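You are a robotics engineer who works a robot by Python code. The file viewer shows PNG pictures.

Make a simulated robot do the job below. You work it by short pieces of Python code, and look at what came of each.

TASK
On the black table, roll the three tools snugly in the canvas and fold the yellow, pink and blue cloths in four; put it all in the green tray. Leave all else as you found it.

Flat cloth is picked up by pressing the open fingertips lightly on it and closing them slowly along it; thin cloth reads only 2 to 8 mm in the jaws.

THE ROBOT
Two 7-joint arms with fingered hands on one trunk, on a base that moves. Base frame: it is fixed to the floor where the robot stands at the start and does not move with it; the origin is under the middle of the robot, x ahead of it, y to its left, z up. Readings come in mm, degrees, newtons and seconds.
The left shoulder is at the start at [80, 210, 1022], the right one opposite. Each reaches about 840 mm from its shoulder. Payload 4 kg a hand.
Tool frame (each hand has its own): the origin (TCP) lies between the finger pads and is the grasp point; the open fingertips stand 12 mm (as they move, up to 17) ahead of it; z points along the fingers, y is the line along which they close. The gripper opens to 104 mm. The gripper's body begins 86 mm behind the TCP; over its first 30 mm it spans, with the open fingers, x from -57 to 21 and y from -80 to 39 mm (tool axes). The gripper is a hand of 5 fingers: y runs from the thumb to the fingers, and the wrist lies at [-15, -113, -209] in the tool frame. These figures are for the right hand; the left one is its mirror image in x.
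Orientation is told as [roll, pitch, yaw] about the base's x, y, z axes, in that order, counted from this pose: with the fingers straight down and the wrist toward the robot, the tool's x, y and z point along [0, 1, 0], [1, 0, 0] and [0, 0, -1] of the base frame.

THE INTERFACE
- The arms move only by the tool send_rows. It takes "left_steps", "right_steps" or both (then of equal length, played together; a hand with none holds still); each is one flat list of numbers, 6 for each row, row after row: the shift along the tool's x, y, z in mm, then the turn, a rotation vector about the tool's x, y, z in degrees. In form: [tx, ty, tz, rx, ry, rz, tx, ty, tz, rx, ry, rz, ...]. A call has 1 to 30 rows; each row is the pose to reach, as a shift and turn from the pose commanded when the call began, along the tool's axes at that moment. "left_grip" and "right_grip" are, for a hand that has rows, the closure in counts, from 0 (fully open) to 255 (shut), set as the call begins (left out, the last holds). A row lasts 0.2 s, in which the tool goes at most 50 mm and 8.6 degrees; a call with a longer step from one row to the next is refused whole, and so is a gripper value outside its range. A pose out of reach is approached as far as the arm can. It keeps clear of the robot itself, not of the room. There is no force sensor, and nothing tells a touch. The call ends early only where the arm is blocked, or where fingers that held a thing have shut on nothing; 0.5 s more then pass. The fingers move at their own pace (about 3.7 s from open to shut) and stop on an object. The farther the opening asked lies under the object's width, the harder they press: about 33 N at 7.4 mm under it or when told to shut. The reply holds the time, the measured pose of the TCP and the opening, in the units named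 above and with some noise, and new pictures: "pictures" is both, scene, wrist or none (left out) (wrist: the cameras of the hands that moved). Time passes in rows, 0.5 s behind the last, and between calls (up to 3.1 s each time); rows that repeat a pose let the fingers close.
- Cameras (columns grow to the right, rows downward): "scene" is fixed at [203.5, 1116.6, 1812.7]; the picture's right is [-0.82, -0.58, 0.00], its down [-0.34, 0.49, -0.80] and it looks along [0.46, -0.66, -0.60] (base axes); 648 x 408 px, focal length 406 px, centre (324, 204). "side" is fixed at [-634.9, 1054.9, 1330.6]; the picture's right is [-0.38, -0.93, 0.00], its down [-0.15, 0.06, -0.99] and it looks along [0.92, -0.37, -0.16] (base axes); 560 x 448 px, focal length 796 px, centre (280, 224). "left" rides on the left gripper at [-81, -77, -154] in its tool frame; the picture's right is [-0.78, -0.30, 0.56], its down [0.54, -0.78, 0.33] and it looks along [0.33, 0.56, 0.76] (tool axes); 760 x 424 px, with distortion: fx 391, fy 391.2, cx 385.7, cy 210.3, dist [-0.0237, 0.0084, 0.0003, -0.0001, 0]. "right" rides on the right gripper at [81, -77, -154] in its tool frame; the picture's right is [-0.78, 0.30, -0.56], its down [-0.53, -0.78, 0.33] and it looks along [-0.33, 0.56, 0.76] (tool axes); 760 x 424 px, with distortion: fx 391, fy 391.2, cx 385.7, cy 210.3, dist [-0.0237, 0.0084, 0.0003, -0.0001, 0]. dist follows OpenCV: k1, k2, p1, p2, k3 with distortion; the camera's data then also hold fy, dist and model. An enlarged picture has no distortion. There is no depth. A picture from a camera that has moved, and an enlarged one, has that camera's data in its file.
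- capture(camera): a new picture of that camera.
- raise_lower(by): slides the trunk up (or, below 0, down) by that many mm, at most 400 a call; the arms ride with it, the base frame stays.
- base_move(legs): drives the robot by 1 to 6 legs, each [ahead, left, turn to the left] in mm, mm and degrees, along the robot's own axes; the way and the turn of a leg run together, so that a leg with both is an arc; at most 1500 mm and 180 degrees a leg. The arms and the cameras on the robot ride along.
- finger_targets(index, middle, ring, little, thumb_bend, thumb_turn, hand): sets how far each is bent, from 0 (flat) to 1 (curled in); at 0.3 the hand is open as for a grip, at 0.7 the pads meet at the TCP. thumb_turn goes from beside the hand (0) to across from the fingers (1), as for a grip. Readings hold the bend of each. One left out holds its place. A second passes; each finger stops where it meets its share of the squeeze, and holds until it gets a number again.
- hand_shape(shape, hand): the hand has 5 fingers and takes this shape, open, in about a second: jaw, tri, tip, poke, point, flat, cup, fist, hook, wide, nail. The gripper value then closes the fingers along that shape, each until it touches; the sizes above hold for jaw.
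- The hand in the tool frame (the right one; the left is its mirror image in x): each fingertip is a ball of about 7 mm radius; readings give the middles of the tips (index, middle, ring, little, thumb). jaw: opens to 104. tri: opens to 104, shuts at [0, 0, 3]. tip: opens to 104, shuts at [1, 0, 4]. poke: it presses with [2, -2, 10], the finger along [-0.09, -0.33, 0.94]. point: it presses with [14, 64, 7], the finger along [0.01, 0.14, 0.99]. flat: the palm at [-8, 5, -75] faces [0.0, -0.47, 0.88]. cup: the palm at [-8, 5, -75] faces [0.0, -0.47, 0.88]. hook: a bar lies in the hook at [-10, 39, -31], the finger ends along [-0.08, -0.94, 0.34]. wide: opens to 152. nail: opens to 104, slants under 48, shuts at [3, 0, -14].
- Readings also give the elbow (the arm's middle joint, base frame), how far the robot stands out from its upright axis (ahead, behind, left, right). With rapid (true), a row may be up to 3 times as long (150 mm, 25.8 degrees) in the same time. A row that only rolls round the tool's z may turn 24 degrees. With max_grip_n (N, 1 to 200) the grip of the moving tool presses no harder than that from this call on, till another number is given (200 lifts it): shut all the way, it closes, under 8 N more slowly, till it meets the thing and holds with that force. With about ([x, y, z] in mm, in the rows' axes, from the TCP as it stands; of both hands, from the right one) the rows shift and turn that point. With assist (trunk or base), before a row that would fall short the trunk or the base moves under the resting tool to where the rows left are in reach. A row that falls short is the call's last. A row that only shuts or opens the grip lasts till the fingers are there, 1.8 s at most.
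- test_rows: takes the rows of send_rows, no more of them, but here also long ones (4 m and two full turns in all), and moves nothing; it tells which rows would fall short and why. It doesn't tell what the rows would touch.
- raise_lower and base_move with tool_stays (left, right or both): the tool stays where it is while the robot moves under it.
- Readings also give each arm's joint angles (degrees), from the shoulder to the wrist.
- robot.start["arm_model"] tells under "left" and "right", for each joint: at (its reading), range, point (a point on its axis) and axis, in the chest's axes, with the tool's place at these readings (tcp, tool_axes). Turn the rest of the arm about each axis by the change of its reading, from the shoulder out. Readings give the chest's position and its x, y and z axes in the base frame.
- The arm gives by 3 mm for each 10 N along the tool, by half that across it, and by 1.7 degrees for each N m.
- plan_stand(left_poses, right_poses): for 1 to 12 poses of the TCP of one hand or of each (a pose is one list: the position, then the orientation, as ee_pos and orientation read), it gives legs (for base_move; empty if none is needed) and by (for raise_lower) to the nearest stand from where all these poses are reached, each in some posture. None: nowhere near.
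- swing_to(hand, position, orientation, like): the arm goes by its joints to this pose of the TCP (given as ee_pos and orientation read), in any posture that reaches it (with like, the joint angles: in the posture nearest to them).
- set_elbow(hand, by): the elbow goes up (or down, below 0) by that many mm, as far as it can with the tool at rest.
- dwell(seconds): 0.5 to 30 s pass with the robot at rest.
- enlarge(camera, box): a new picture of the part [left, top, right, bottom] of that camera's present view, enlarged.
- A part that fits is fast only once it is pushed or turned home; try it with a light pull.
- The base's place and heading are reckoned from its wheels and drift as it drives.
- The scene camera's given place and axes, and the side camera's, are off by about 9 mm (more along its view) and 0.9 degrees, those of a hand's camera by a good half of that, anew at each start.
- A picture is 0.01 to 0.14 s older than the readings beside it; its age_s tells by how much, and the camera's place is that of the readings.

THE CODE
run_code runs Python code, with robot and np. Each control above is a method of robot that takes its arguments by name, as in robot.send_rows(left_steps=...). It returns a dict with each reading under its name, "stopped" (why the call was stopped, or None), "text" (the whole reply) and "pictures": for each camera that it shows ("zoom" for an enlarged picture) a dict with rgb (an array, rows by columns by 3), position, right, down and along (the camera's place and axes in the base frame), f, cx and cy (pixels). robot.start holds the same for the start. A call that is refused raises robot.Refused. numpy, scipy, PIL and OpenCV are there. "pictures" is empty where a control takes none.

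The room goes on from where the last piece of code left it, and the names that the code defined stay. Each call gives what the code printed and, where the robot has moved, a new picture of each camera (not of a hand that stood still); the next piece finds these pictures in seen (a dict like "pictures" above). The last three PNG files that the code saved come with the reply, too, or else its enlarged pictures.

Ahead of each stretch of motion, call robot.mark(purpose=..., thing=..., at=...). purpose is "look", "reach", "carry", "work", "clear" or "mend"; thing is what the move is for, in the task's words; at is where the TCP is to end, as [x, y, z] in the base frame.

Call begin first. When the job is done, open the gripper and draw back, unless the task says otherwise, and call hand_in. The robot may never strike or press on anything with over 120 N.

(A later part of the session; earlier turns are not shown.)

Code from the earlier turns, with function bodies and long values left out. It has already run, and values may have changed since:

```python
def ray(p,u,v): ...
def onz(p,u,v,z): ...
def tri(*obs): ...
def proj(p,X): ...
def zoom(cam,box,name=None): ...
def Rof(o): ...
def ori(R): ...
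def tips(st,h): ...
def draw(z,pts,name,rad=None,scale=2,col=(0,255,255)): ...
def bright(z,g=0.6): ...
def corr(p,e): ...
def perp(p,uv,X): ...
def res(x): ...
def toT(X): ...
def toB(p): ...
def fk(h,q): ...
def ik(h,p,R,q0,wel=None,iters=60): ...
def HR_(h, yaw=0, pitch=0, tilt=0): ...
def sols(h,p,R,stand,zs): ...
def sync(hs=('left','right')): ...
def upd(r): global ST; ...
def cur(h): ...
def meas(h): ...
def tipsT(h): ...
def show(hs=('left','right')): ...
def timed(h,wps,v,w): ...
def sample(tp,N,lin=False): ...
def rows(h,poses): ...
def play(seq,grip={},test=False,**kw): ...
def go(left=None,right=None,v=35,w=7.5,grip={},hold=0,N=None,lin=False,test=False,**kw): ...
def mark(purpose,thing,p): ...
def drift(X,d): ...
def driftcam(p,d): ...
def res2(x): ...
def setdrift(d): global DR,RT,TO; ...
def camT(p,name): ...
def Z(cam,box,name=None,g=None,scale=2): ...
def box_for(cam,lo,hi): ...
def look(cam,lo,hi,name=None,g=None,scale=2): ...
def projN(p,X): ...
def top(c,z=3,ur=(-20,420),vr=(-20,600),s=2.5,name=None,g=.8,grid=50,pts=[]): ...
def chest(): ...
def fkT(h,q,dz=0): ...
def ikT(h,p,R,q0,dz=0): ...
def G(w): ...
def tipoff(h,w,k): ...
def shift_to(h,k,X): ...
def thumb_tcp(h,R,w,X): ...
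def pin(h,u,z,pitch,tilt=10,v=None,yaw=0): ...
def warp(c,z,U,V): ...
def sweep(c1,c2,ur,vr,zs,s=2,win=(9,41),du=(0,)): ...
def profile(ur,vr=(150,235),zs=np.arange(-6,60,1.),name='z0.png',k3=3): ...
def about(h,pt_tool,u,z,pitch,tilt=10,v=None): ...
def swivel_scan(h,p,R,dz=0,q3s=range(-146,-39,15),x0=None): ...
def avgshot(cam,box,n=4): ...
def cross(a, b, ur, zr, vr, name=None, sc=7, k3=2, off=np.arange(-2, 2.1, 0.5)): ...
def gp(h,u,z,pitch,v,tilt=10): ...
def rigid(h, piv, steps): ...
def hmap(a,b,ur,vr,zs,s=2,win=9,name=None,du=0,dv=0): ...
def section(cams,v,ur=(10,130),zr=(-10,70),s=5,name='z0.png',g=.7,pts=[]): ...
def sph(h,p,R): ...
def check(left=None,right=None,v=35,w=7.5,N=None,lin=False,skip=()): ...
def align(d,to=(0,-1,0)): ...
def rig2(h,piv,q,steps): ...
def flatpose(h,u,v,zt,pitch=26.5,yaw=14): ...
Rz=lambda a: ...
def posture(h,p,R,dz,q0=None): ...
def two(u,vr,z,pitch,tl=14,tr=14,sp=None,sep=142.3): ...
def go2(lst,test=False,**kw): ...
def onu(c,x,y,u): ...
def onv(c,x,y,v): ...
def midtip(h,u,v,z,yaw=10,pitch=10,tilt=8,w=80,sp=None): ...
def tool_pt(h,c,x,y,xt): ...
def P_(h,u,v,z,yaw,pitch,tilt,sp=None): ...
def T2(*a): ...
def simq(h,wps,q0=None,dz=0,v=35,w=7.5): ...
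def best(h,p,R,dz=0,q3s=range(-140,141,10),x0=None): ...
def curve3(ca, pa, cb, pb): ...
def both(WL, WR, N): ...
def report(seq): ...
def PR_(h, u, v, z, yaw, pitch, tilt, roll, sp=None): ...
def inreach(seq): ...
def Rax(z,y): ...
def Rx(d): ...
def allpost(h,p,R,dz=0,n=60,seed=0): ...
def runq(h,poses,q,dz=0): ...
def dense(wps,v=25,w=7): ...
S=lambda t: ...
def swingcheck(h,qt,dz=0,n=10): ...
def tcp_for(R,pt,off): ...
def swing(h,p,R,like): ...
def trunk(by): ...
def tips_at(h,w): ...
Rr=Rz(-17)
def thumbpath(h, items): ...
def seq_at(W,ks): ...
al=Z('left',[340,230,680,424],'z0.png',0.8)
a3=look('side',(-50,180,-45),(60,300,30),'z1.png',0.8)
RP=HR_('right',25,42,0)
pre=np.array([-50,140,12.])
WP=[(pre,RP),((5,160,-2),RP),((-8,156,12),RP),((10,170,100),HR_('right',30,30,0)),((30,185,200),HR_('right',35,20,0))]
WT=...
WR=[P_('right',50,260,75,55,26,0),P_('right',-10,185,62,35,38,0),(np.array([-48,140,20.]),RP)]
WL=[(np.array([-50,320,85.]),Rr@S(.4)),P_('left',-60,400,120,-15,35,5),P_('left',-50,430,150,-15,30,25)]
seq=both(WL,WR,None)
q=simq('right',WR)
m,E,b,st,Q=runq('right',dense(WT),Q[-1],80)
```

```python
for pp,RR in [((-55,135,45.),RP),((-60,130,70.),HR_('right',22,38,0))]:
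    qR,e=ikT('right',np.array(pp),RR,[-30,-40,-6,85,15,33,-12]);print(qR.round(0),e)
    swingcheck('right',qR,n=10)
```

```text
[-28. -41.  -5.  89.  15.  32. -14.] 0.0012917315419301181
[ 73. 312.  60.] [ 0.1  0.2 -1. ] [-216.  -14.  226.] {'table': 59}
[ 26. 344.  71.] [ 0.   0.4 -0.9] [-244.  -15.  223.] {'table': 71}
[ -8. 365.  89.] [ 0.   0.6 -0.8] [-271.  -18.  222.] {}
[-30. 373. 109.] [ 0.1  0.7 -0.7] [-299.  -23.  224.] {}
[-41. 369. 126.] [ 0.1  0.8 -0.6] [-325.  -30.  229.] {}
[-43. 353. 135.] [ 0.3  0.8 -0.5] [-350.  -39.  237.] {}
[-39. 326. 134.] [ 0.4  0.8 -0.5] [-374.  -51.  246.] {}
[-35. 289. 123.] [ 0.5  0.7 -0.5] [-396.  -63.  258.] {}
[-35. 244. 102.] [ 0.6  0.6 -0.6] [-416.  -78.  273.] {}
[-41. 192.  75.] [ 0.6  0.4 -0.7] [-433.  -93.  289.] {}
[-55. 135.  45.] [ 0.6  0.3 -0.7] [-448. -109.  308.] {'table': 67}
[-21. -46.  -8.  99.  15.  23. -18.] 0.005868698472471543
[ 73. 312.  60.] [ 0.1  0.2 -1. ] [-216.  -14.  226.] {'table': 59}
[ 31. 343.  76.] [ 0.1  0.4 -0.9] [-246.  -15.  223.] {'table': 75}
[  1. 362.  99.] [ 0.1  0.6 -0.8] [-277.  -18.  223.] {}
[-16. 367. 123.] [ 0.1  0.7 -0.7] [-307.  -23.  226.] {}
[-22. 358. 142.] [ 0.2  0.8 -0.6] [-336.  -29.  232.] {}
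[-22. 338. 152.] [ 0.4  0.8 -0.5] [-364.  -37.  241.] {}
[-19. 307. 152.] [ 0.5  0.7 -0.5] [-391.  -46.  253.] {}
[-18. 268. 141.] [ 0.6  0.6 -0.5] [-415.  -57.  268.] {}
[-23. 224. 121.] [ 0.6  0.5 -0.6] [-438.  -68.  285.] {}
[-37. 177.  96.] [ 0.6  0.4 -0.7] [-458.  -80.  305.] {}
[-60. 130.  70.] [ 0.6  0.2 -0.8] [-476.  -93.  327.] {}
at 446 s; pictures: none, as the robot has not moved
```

```python
WR=[P_('right',50,260,75,55,26,0),P_('right',5,195,75,38,34,0)]
WL=[(np.array([-35,330,90.]),Rr@S(.42)),P_('left',0,430,140,-15,28,20)]
seq=both(WL,WR,None);report(seq)
mark('reach','folded yellow cloth',(-55,135,40))
if inreach(seq): play(seq,grip={'right':G(44)});show()
qR,e=ikT('right',np.array([-55,135,40.]),RP,[-30,-40,-6,85,15,33,-12]);print(qR.round(0),e)
swingcheck('right',qR,n=8)
a2=look('scene',(-60,100,-30),(130,320,60),'z0.png',0.8)
top(a2,1,(-80,160),(60,400),3.5,'z2.png',grid=20)
a3=look('side',(-60,100,-40),(130,320,100),'z1.png',0.8)
```

```text
rows 6 span 90 244 {'hands': (54, 0, (12, 11))}
left t 447.5 pos [ -0.4 432.  139.8] err [-0.4  2.  -0.2] rot err [ 0.2  0.2 -0.1] open 31.8 elbow [-497.  460.  335.] q [-14. -48.  16. 117.  54.  -5. -25.]
right t 447.5 pos [  5.5 196.   74.9] err [ 0.5  1.  -0.1] rot err [-0.2  0.2 -0.1] open 43.0 elbow [-434.   -3.  275.] q [  3. -31. -14.  99. -98.  24.  82.]
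[-28. -40.  -5.  88.  15.  32. -14.] 0.0009585874663131506
[  5. 196.  76.] [ 0.4  0.3 -0.8] [-434.   -4.  275.] {'table': 73}
[-11. 210.  79.] [ 0.4  0.4 -0.8] [-439.  -15.  278.] {}
[-23. 218.  83.] [ 0.5  0.5 -0.8] [-443.  -27.  282.] {}
[-33. 220.  85.] [ 0.5  0.5 -0.7] [-446.  -40.  285.] {}
[-40. 214.  85.] [ 0.5  0.5 -0.7] [-448.  -53.  289.] {}
[-45. 203.  81.] [ 0.6  0.5 -0.7] [-449.  -66.  293.] {}
[-48. 185.  72.] [ 0.6  0.4 -0.7] [-449.  -80.  297.] {}
[-51. 163.  58.] [ 0.6  0.4 -0.7] [-448.  -94.  301.] {'table': 76}
[-55. 135.  40.] [ 0.6  0.3 -0.7] [-446. -108.  306.] {'table': 63}
at 448 s; pictures: scene, right, left, side, z0.png, z2.png, z1.png
```

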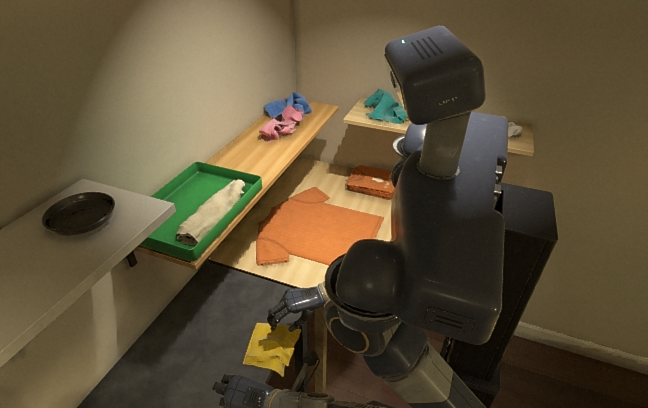

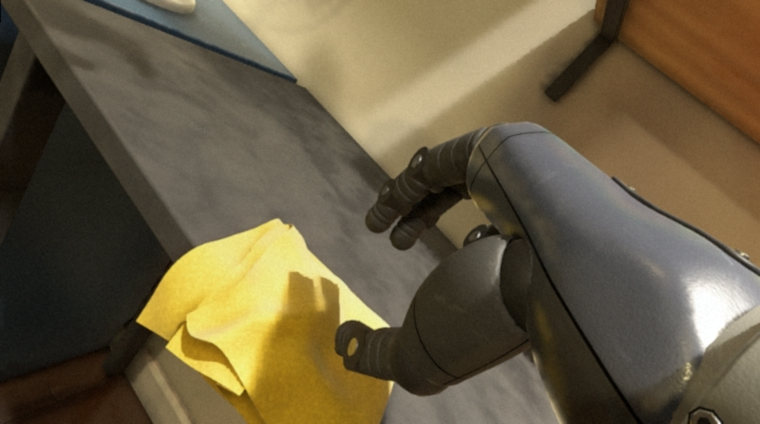

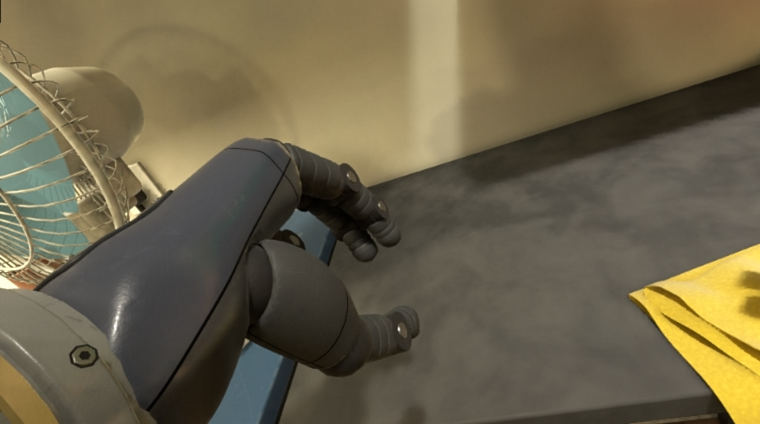

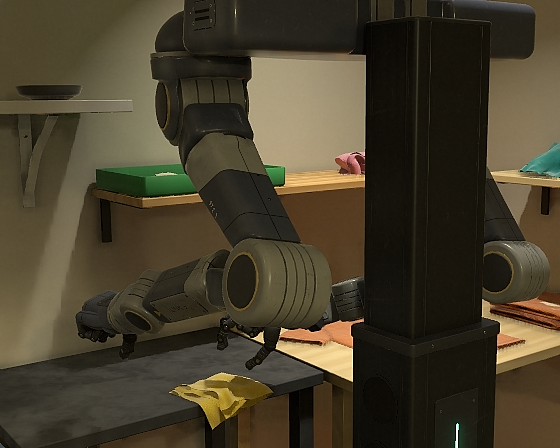

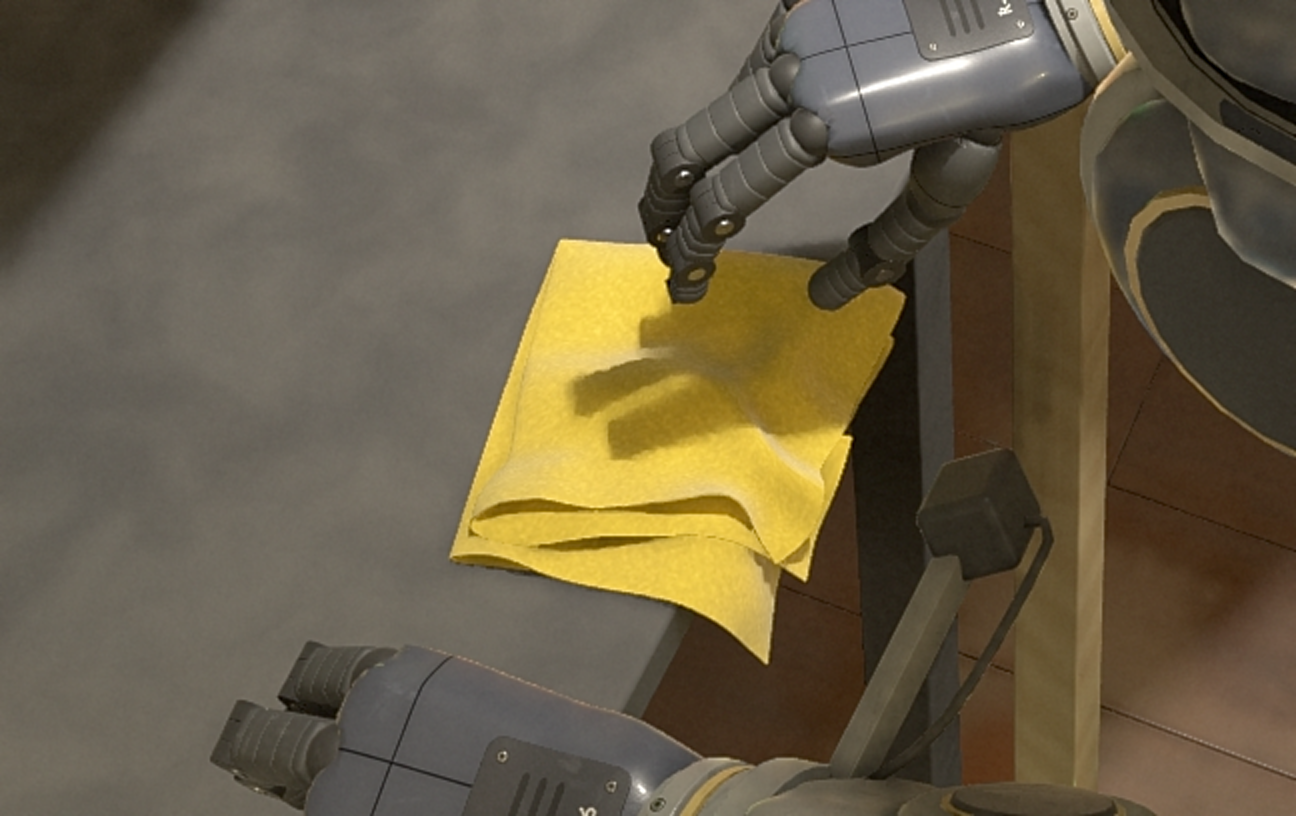

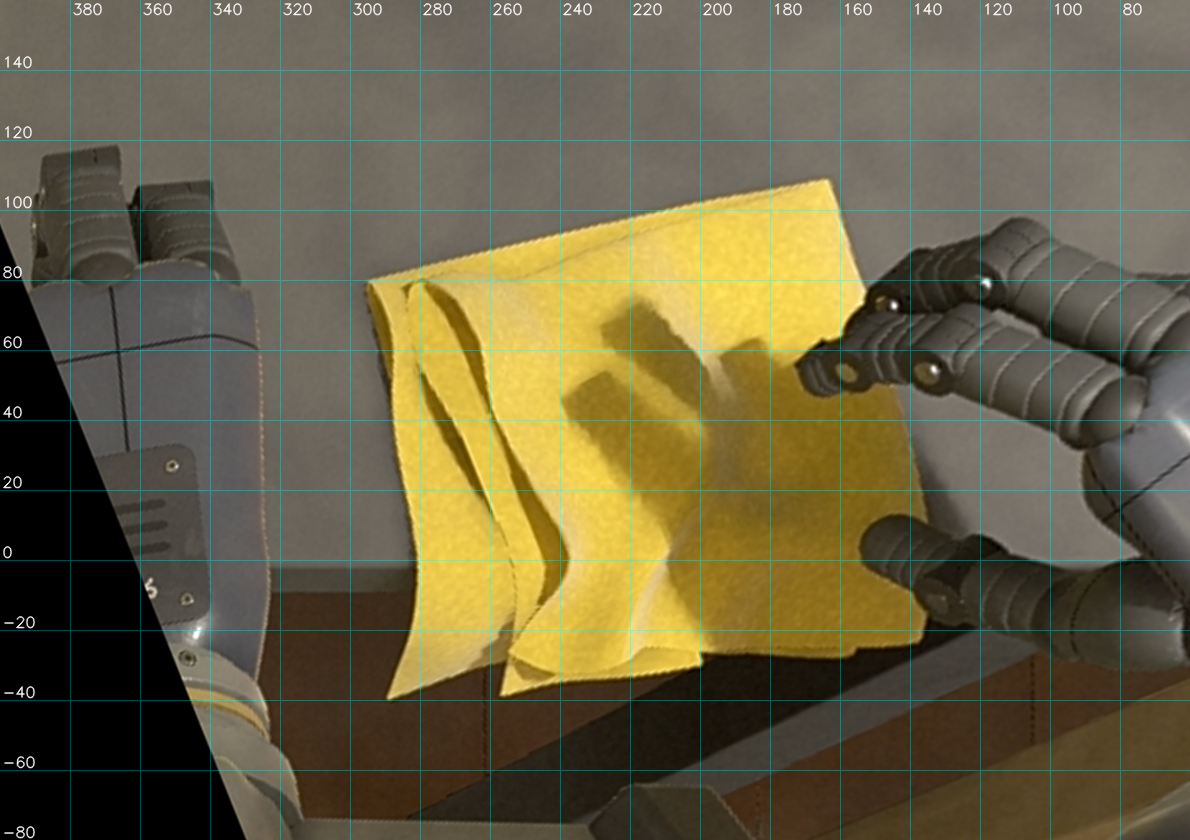

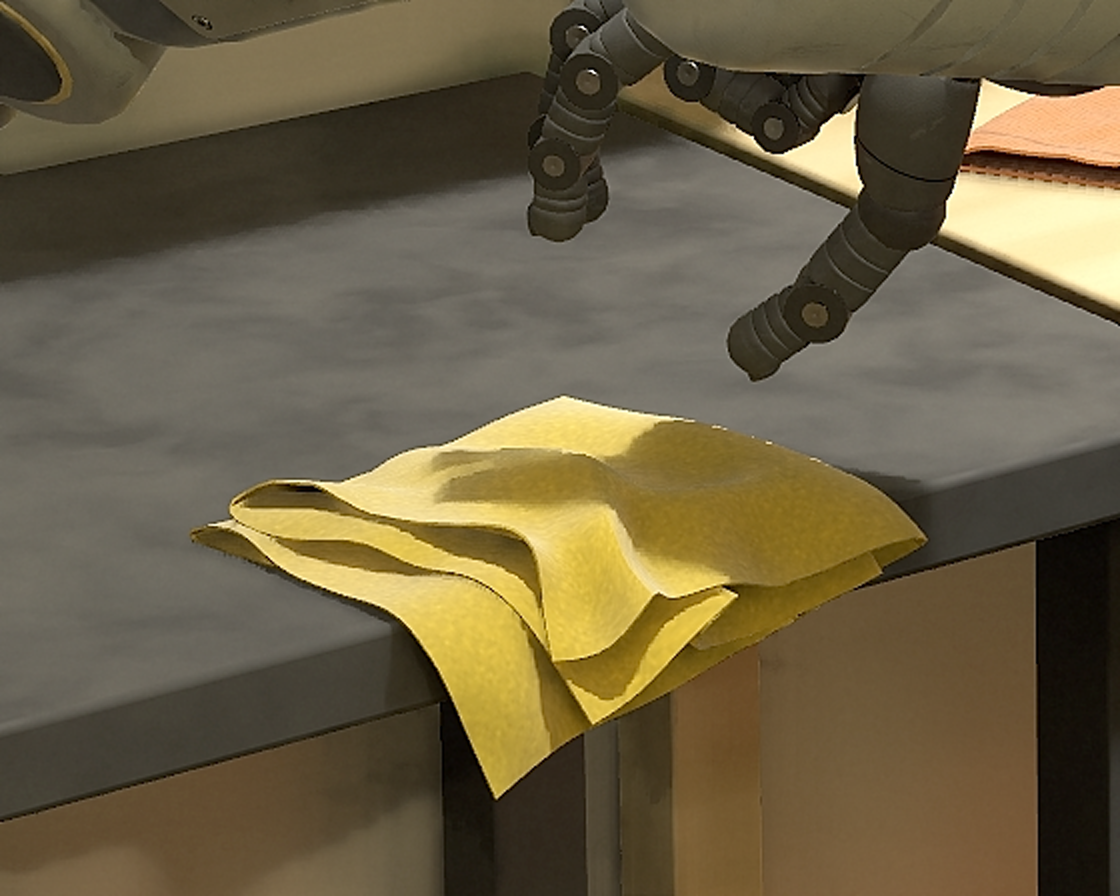

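```python
pp=np.array([-52,142,30.])
qR,e=ikT('right',pp,RP,qR)
swing('right',pp,RP,qR);show(['right'])
ar=Z('right',[150,200,480,424],'z2.png',0.8)
a3=look('side',(-50,110,-40),(40,240,40),'z1.png',0.8)
a2=look('scene',(-50,110,-40),(40,240,40),'z0.png',0.8)
```

```text
right t 450.6 pos [-52.2 142.3  30.7] err [-0.2  0.3  0.7] rot err [-0.1 -0.   0. ] open 43.0 elbow [-441. -100.  299.] q [-27. -38.  -6.  85.  14.  33. -14.]
at 451 s; pictures: scene, right, side, z2.png, z1.png, z0.png
```

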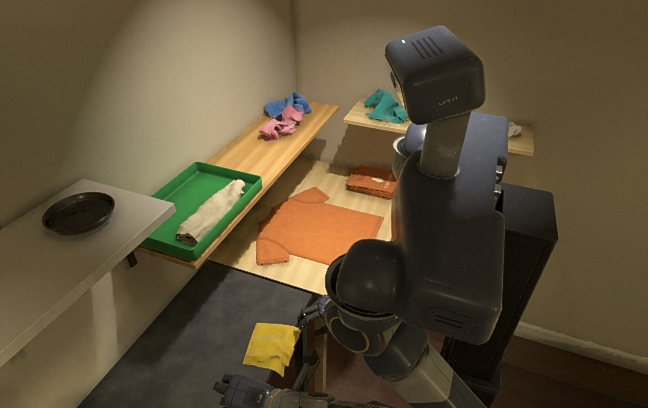

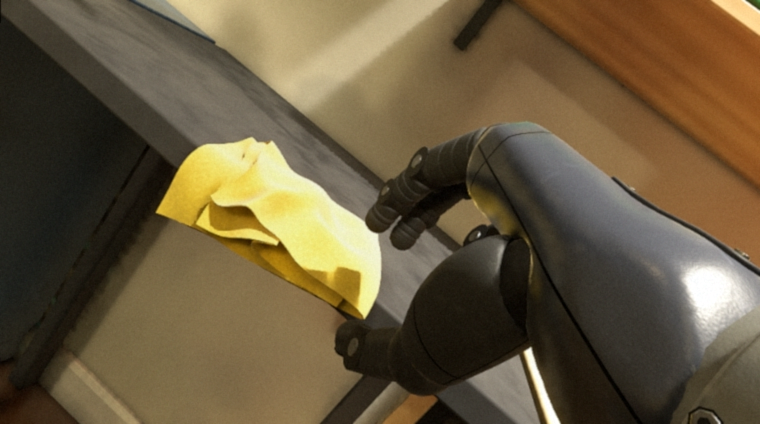

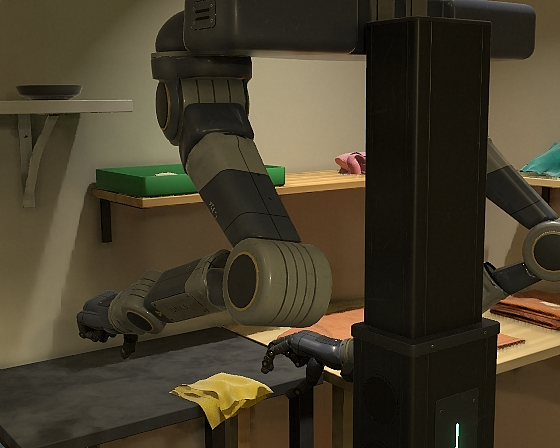

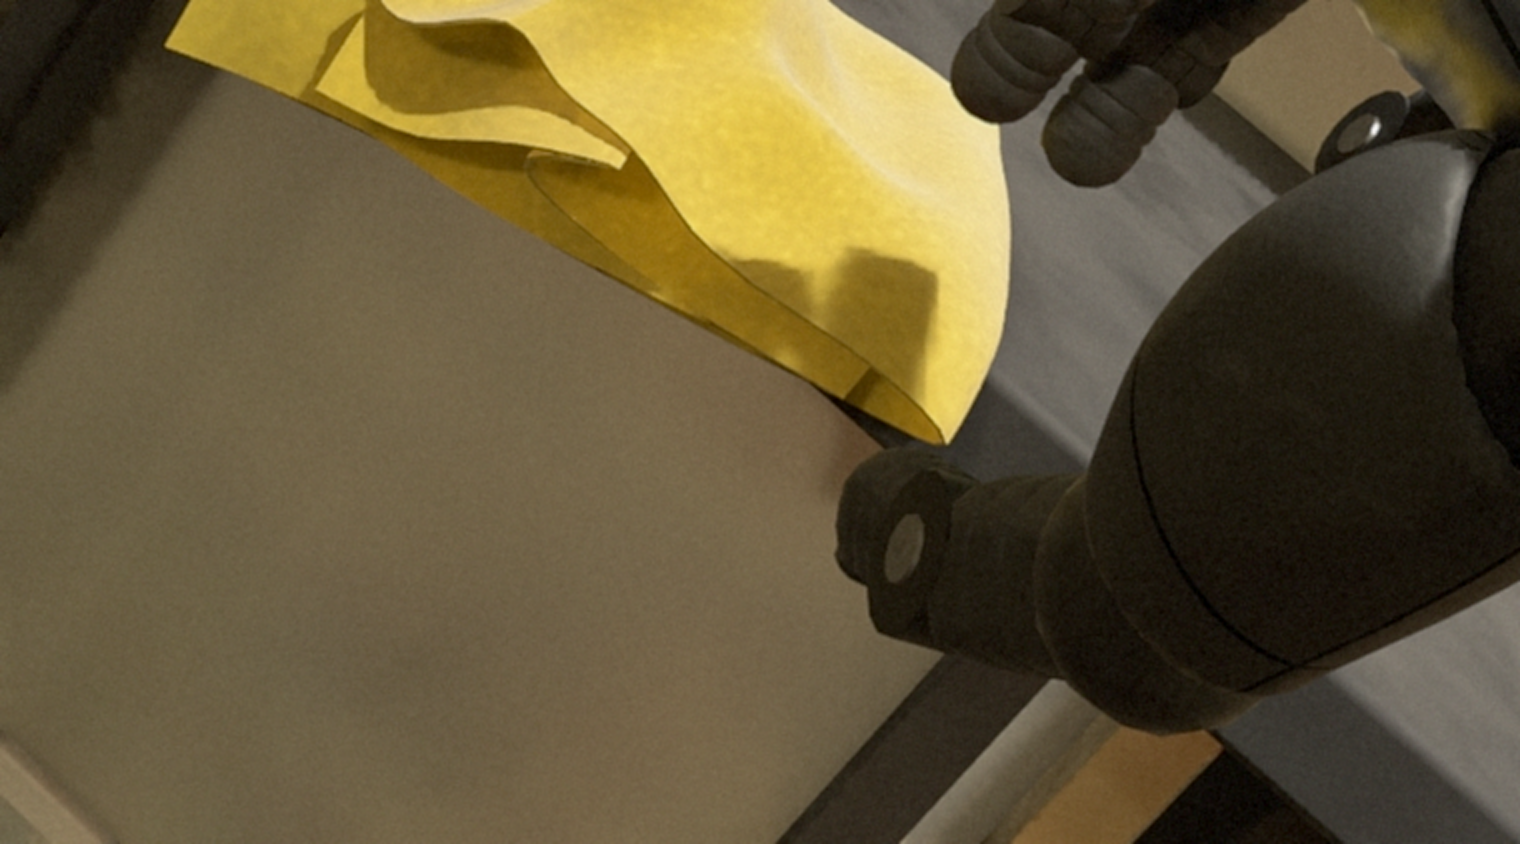

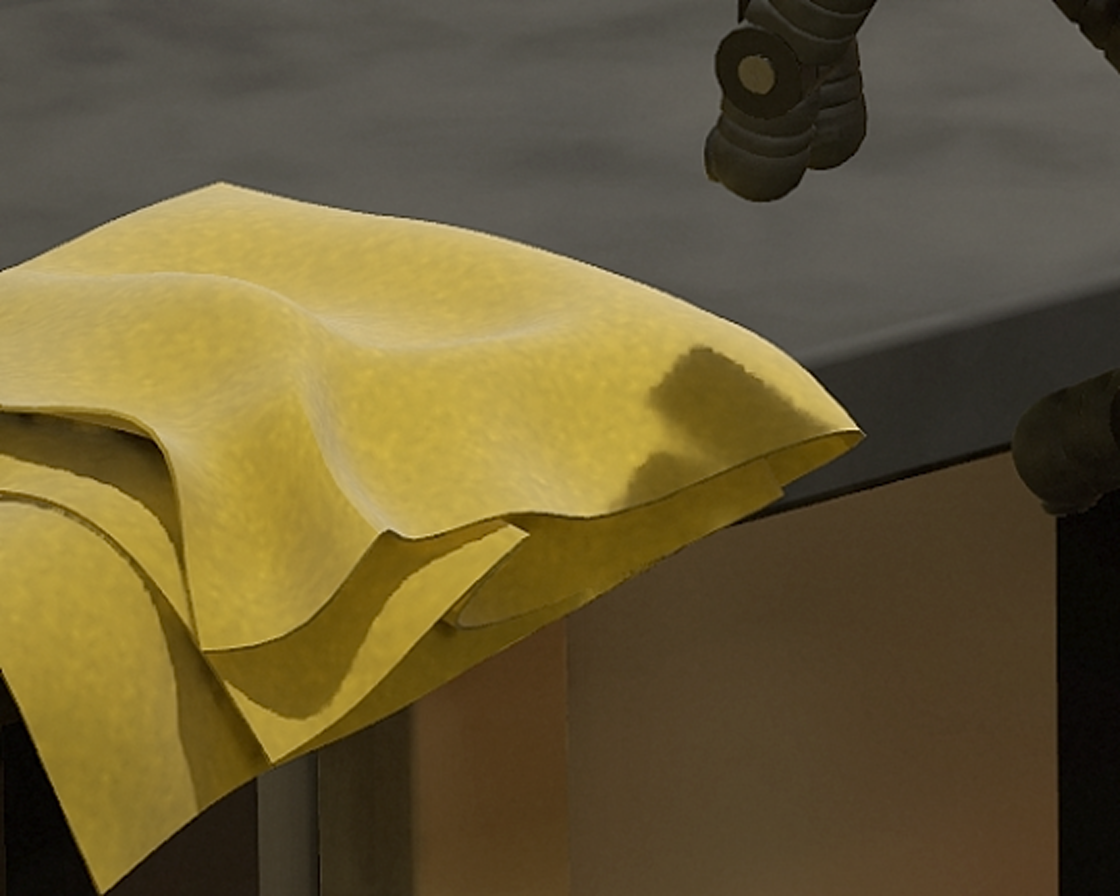

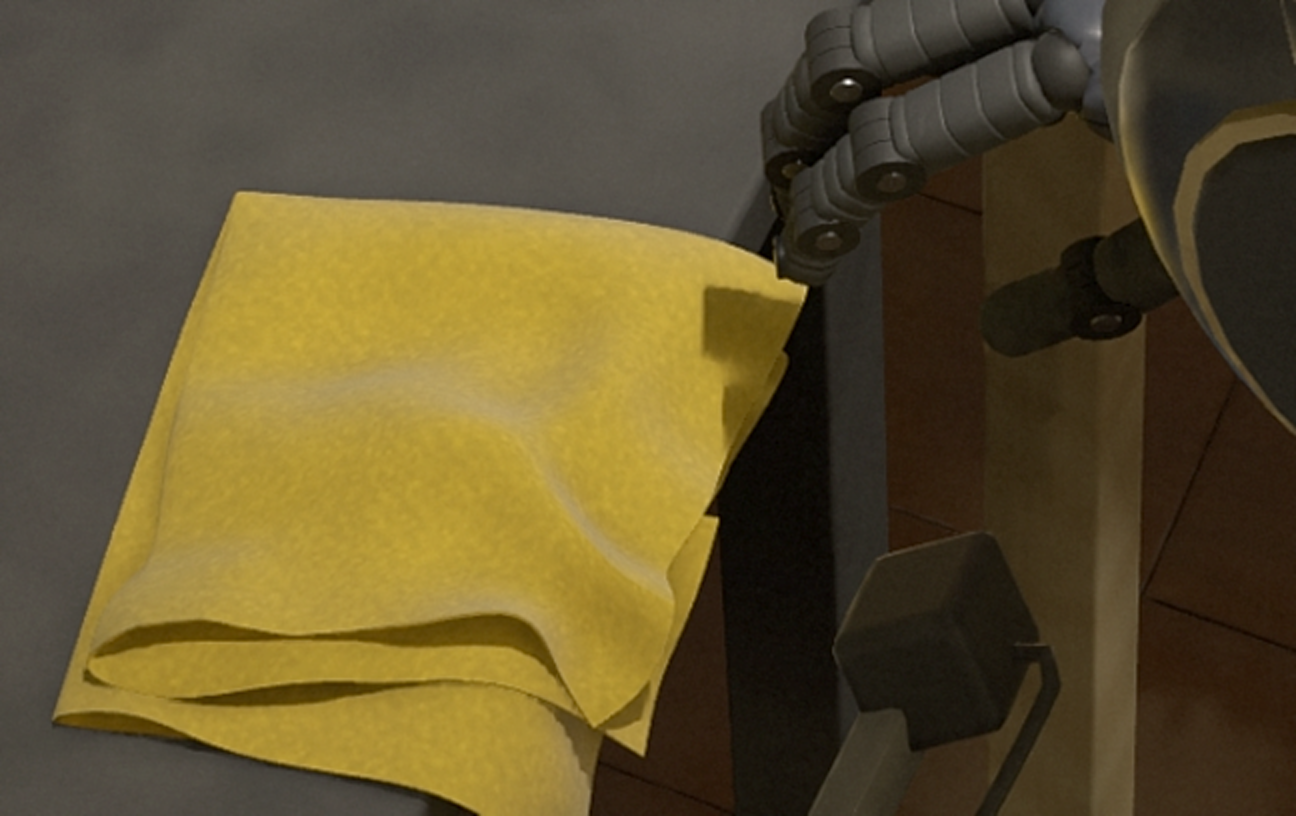

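```python
print('outer',T2((ar,946,442),(a3,865,433),(a2,806,287)))
print('inner',T2((ar,846,400),(a3,783,495),(a2,788,355)))
print('pleat',T2((ar,622,168),(a3,528,534),(a2,718,517)),T2((ar,527,165),(a3,457,620)))
print('2nd corner',T2((ar,317,93),(a3,271,763),(a2,643,755)),'tail',T2((ar,165,46),(a3,103,892)))
print([onu(ar,x/2,y/2,-22).round(0) for x,y in[(846,400),(750,350),(650,297),(550,240),(400,155)]])
```

```text
outer (array([-21.1, 133. ,  -5.5]), [0.3, 0.5, 0.6])
inner (array([-23.1, 148.7, -10.3]), [0.5, 0.4, 0.0])
pleat (array([-28.2, 196.7,  -3.4]), [0.6, 0.7, 0.2]) (array([-28.5, 209. , -13.2]), [0.7, 0.7])
2nd corner (array([-30.6, 241.8, -26. ]), [0.5, 0.6, 0.2]) tail (array([-28.8, 268.3, -38.9]), [0.7, 0.7])
[array([-22., 149., -10.]), array([-22., 165., -15.]), array([-22., 183., -19.]), array([-22., 201., -23.]), array([-22., 229., -29.])]
at 451 s; pictures: none, as the robot has not moved
```

```python
w=50;T=tips_at('right',w)
t1=tcp_for(RP,(-48,143,-22),T[2]);t2=tcp_for(RP,(-13.5,157,-26),T[2]);t3=tcp_for(RP,(-12,158,4),tips_at('right',0)[2])
print(t2,(t2+T@RP.T).round(0),t3)
mark('reach','folded yellow cloth',t3)
go(right=[(t1,RP,14),(t2,RP,12)],grip={'right':G(w)})
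z1=Z('right',[200,170,480,400],'z0.png',0.8)
go(right=[(t3,RP)],N=9,hold=1,lin=True,grip={'right':255},max_grip_n=20)
show(['right']);print(tipsT('right').round(1))
ar=Z('right',[200,170,480,400],'z2.png',0.8)
a3=look('side',(-50,110,-40),(40,240,40),'z1.png',0.8)
```

```text
[  6.9 166.5  -1.7] [[ 27. 186.  17.]
 [ 35. 170.  17.]
 [-14. 157. -26.]] [ -8.4 159.7  11.6]
right t 454.8 pos [ -8.3 160.9  13.4] err [0.1 1.2 1.8] rot err [ 0.  -0.2  0.1] open 0.0 elbow [-408.  -82.  270.] q [-26. -29.  -5.  79.  13.  30. -13.]
[[ -9.3 172.5  11.1]
 [  2.  155.2  13. ]
 [-38.1 119.5  51.6]
 [-37.6 107.2  56.3]
 [-14.1 158.8   2.4]]
at 456 s; pictures: scene, right, side, z0.png, z2.png, z1.png
```

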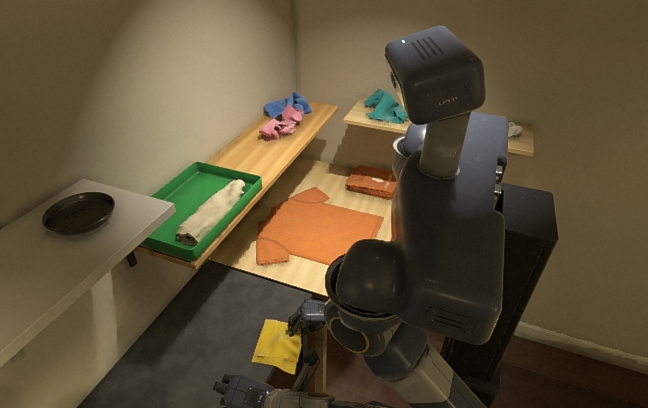

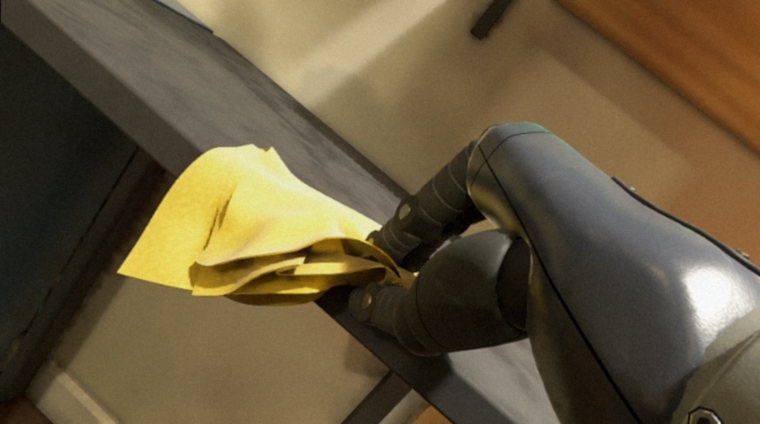

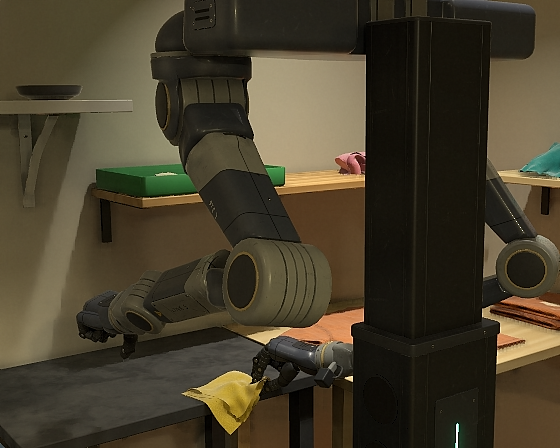

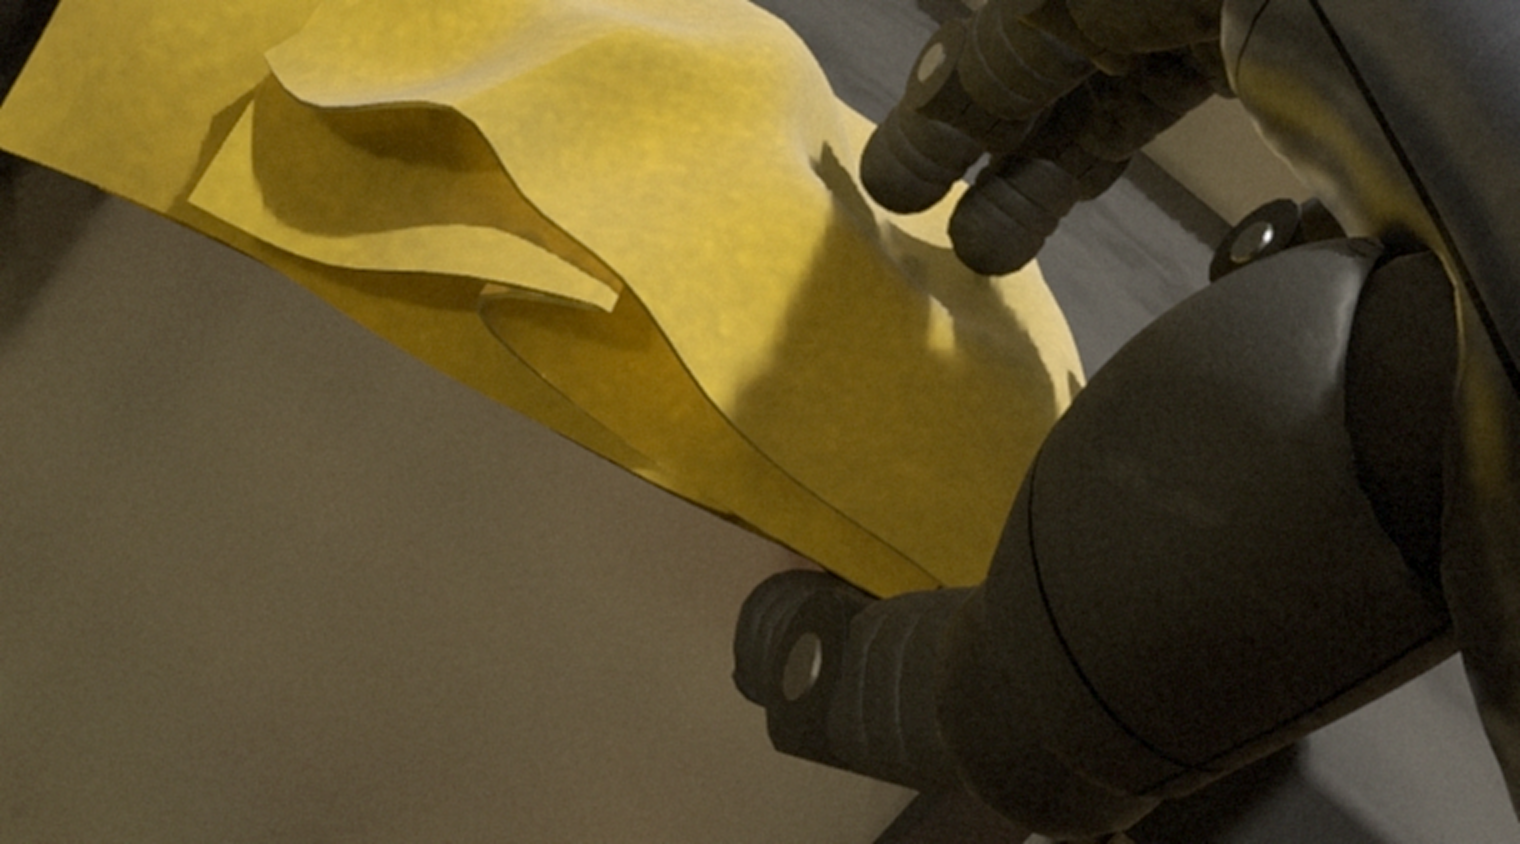

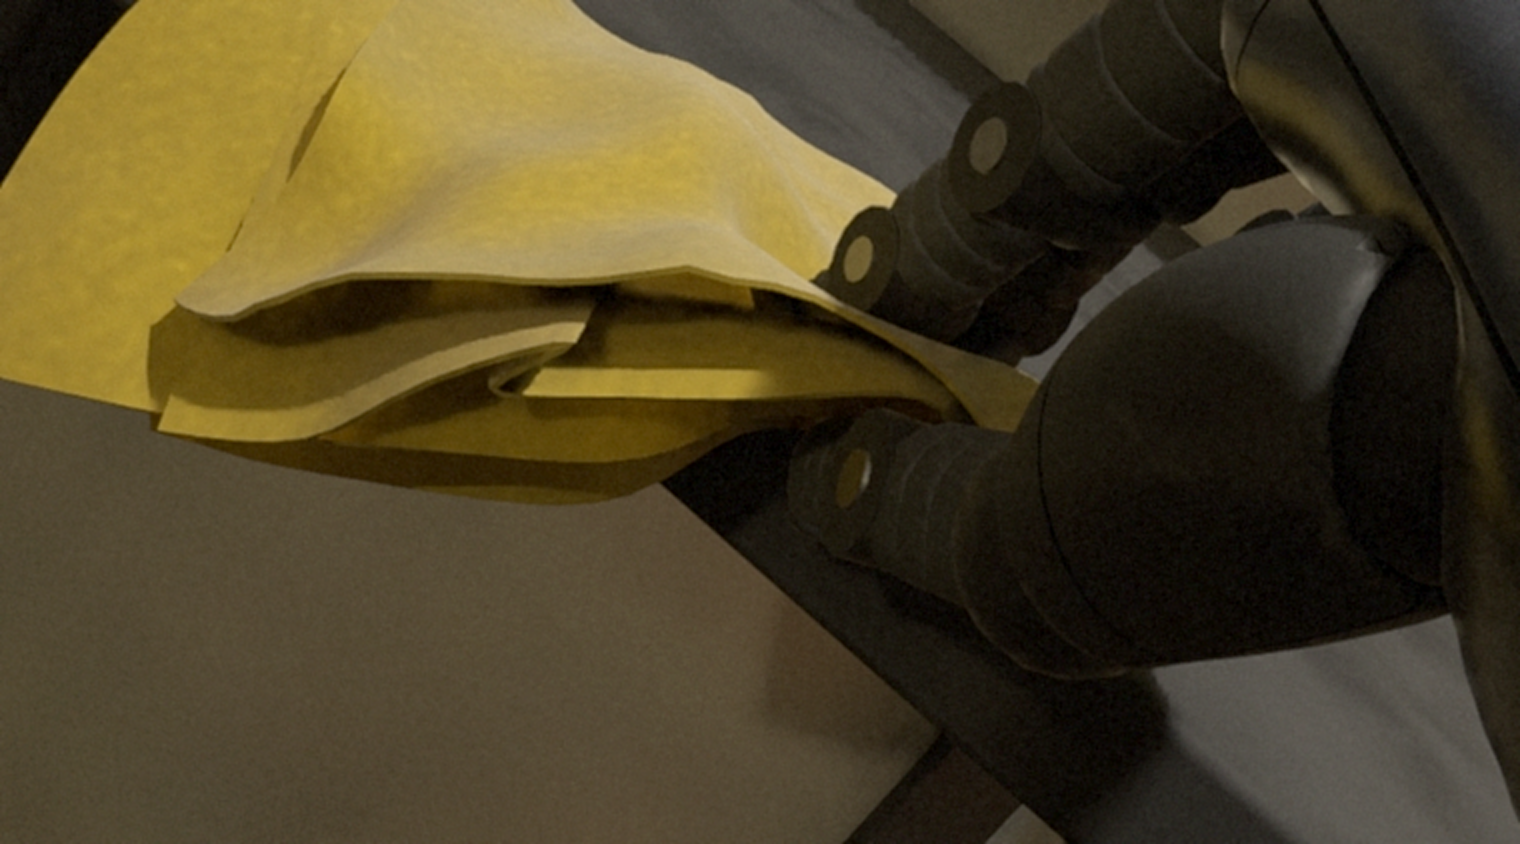

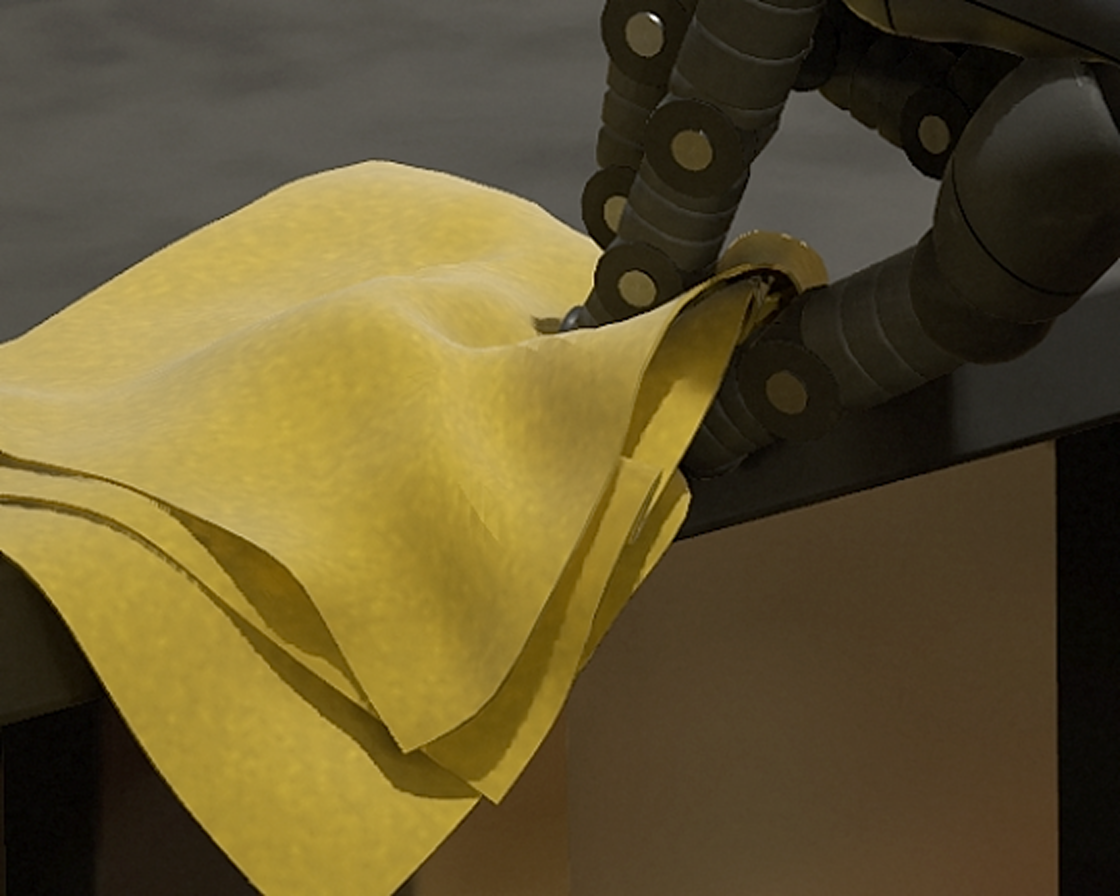

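```python
WR=[P_('right',8,172,70,27,36,0,16),P_('right',28,185,140,30,26,0,24),P_('right',35,180,205,32,20,0,24)]
tp=timed('right',WR,35,7.5);seq={'right':sample(tp,int(np.ceil(tp[0][-1])))}
simq('right',WR)
mark('carry','folded yellow cloth',(265,20,385))
if inreach(seq): play(seq);trunk(80);show()
```

```text
1 [ -1. 165.  37.] [-25. -31.  -5.  88.  14.  19. -15.] margin 35 err 0.0 elbow [-417.  -82.  274.]
3 [  8. 172.  70.] [-22. -31.  -6.  97.  14.   7. -16.] margin 34 err 0.0 elbow [-423.  -76.  277.]
5 [ 22. 182. 113.] [-15. -29. -10. 109.  10. -14. -16.] margin 36 err 0.0 elbow [-420.  -53.  270.]
7 [ 31. 185. 159.] [-11. -24. -13. 118.   6. -35. -13.] margin 28 err 0.0 elbow [-398.  -40.  255.]
9 [ 35. 180. 205.] [-11. -16. -13. 126.   6. -54. -11.] margin 21 err 0.0 elbow [-362.  -32.  239.]
left t 459.7 pos [ -0.5 431.  219.3] err [-0.5  1.  -0.7] rot err [ 0.1  0.1 -0. ] open 31.8 elbow [-497.  464.  415.] q [-14. -48.  16. 117.  50.  -4. -21.]
right t 459.7 pos [ 35.3 180.8 284.8] err [ 0.3  0.8 -0.2] rot err [-0.1  0.  -0.1] open 0.0 elbow [-365.  -25.  320.] q [ -6. -16. -17. 126.   6. -54. -12.]
at 460 s; pictures: scene, right, left, side
```

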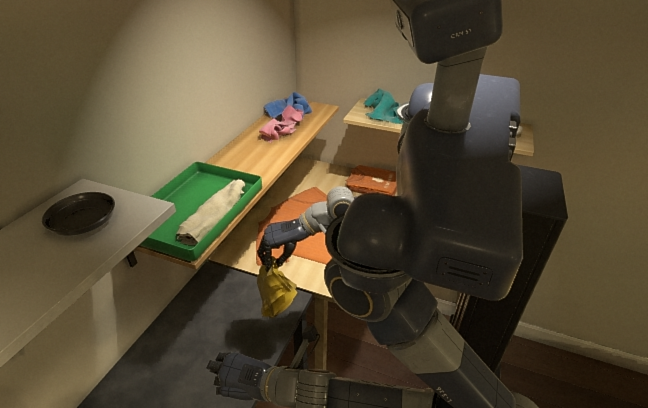

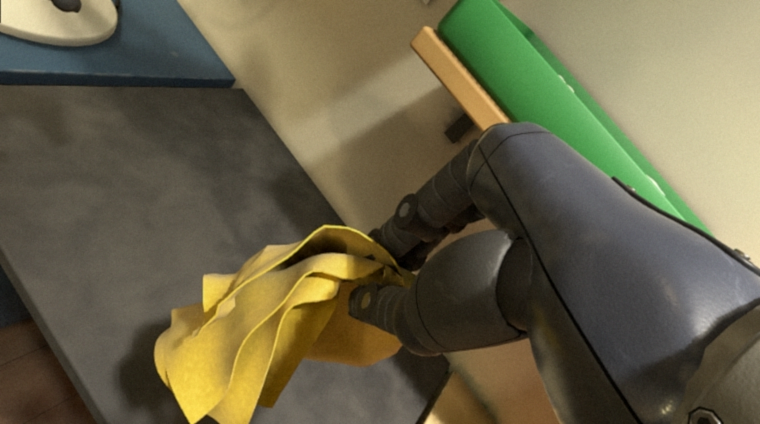

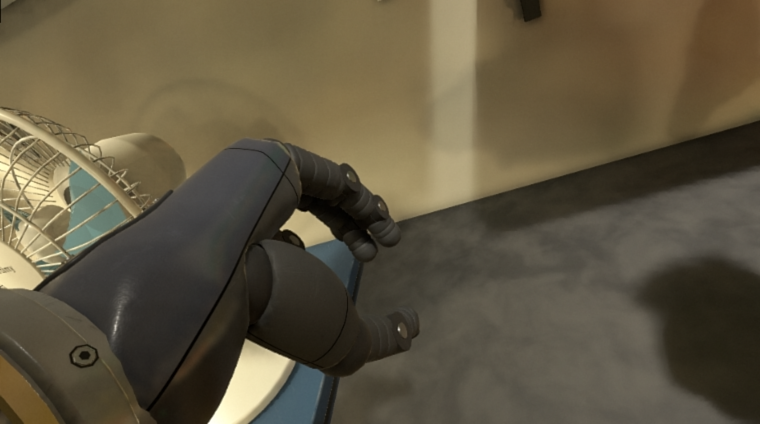

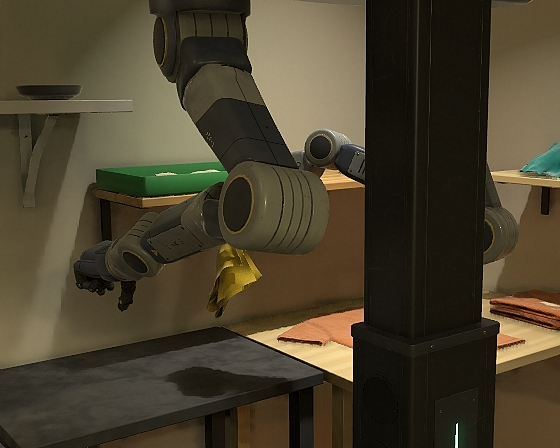

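```python
lo=(-30,110,100);hi=(110,290,300)
a3=look('side',lo,hi,'z1.png',0.8)
a2=look('scene',lo,hi,'z0.png',0.8)
ar=Z('right',[100,170,480,424],'z2.png',0.8)
```

```text
at 461 s; pictures: z1.png, z0.png, z2.png
```

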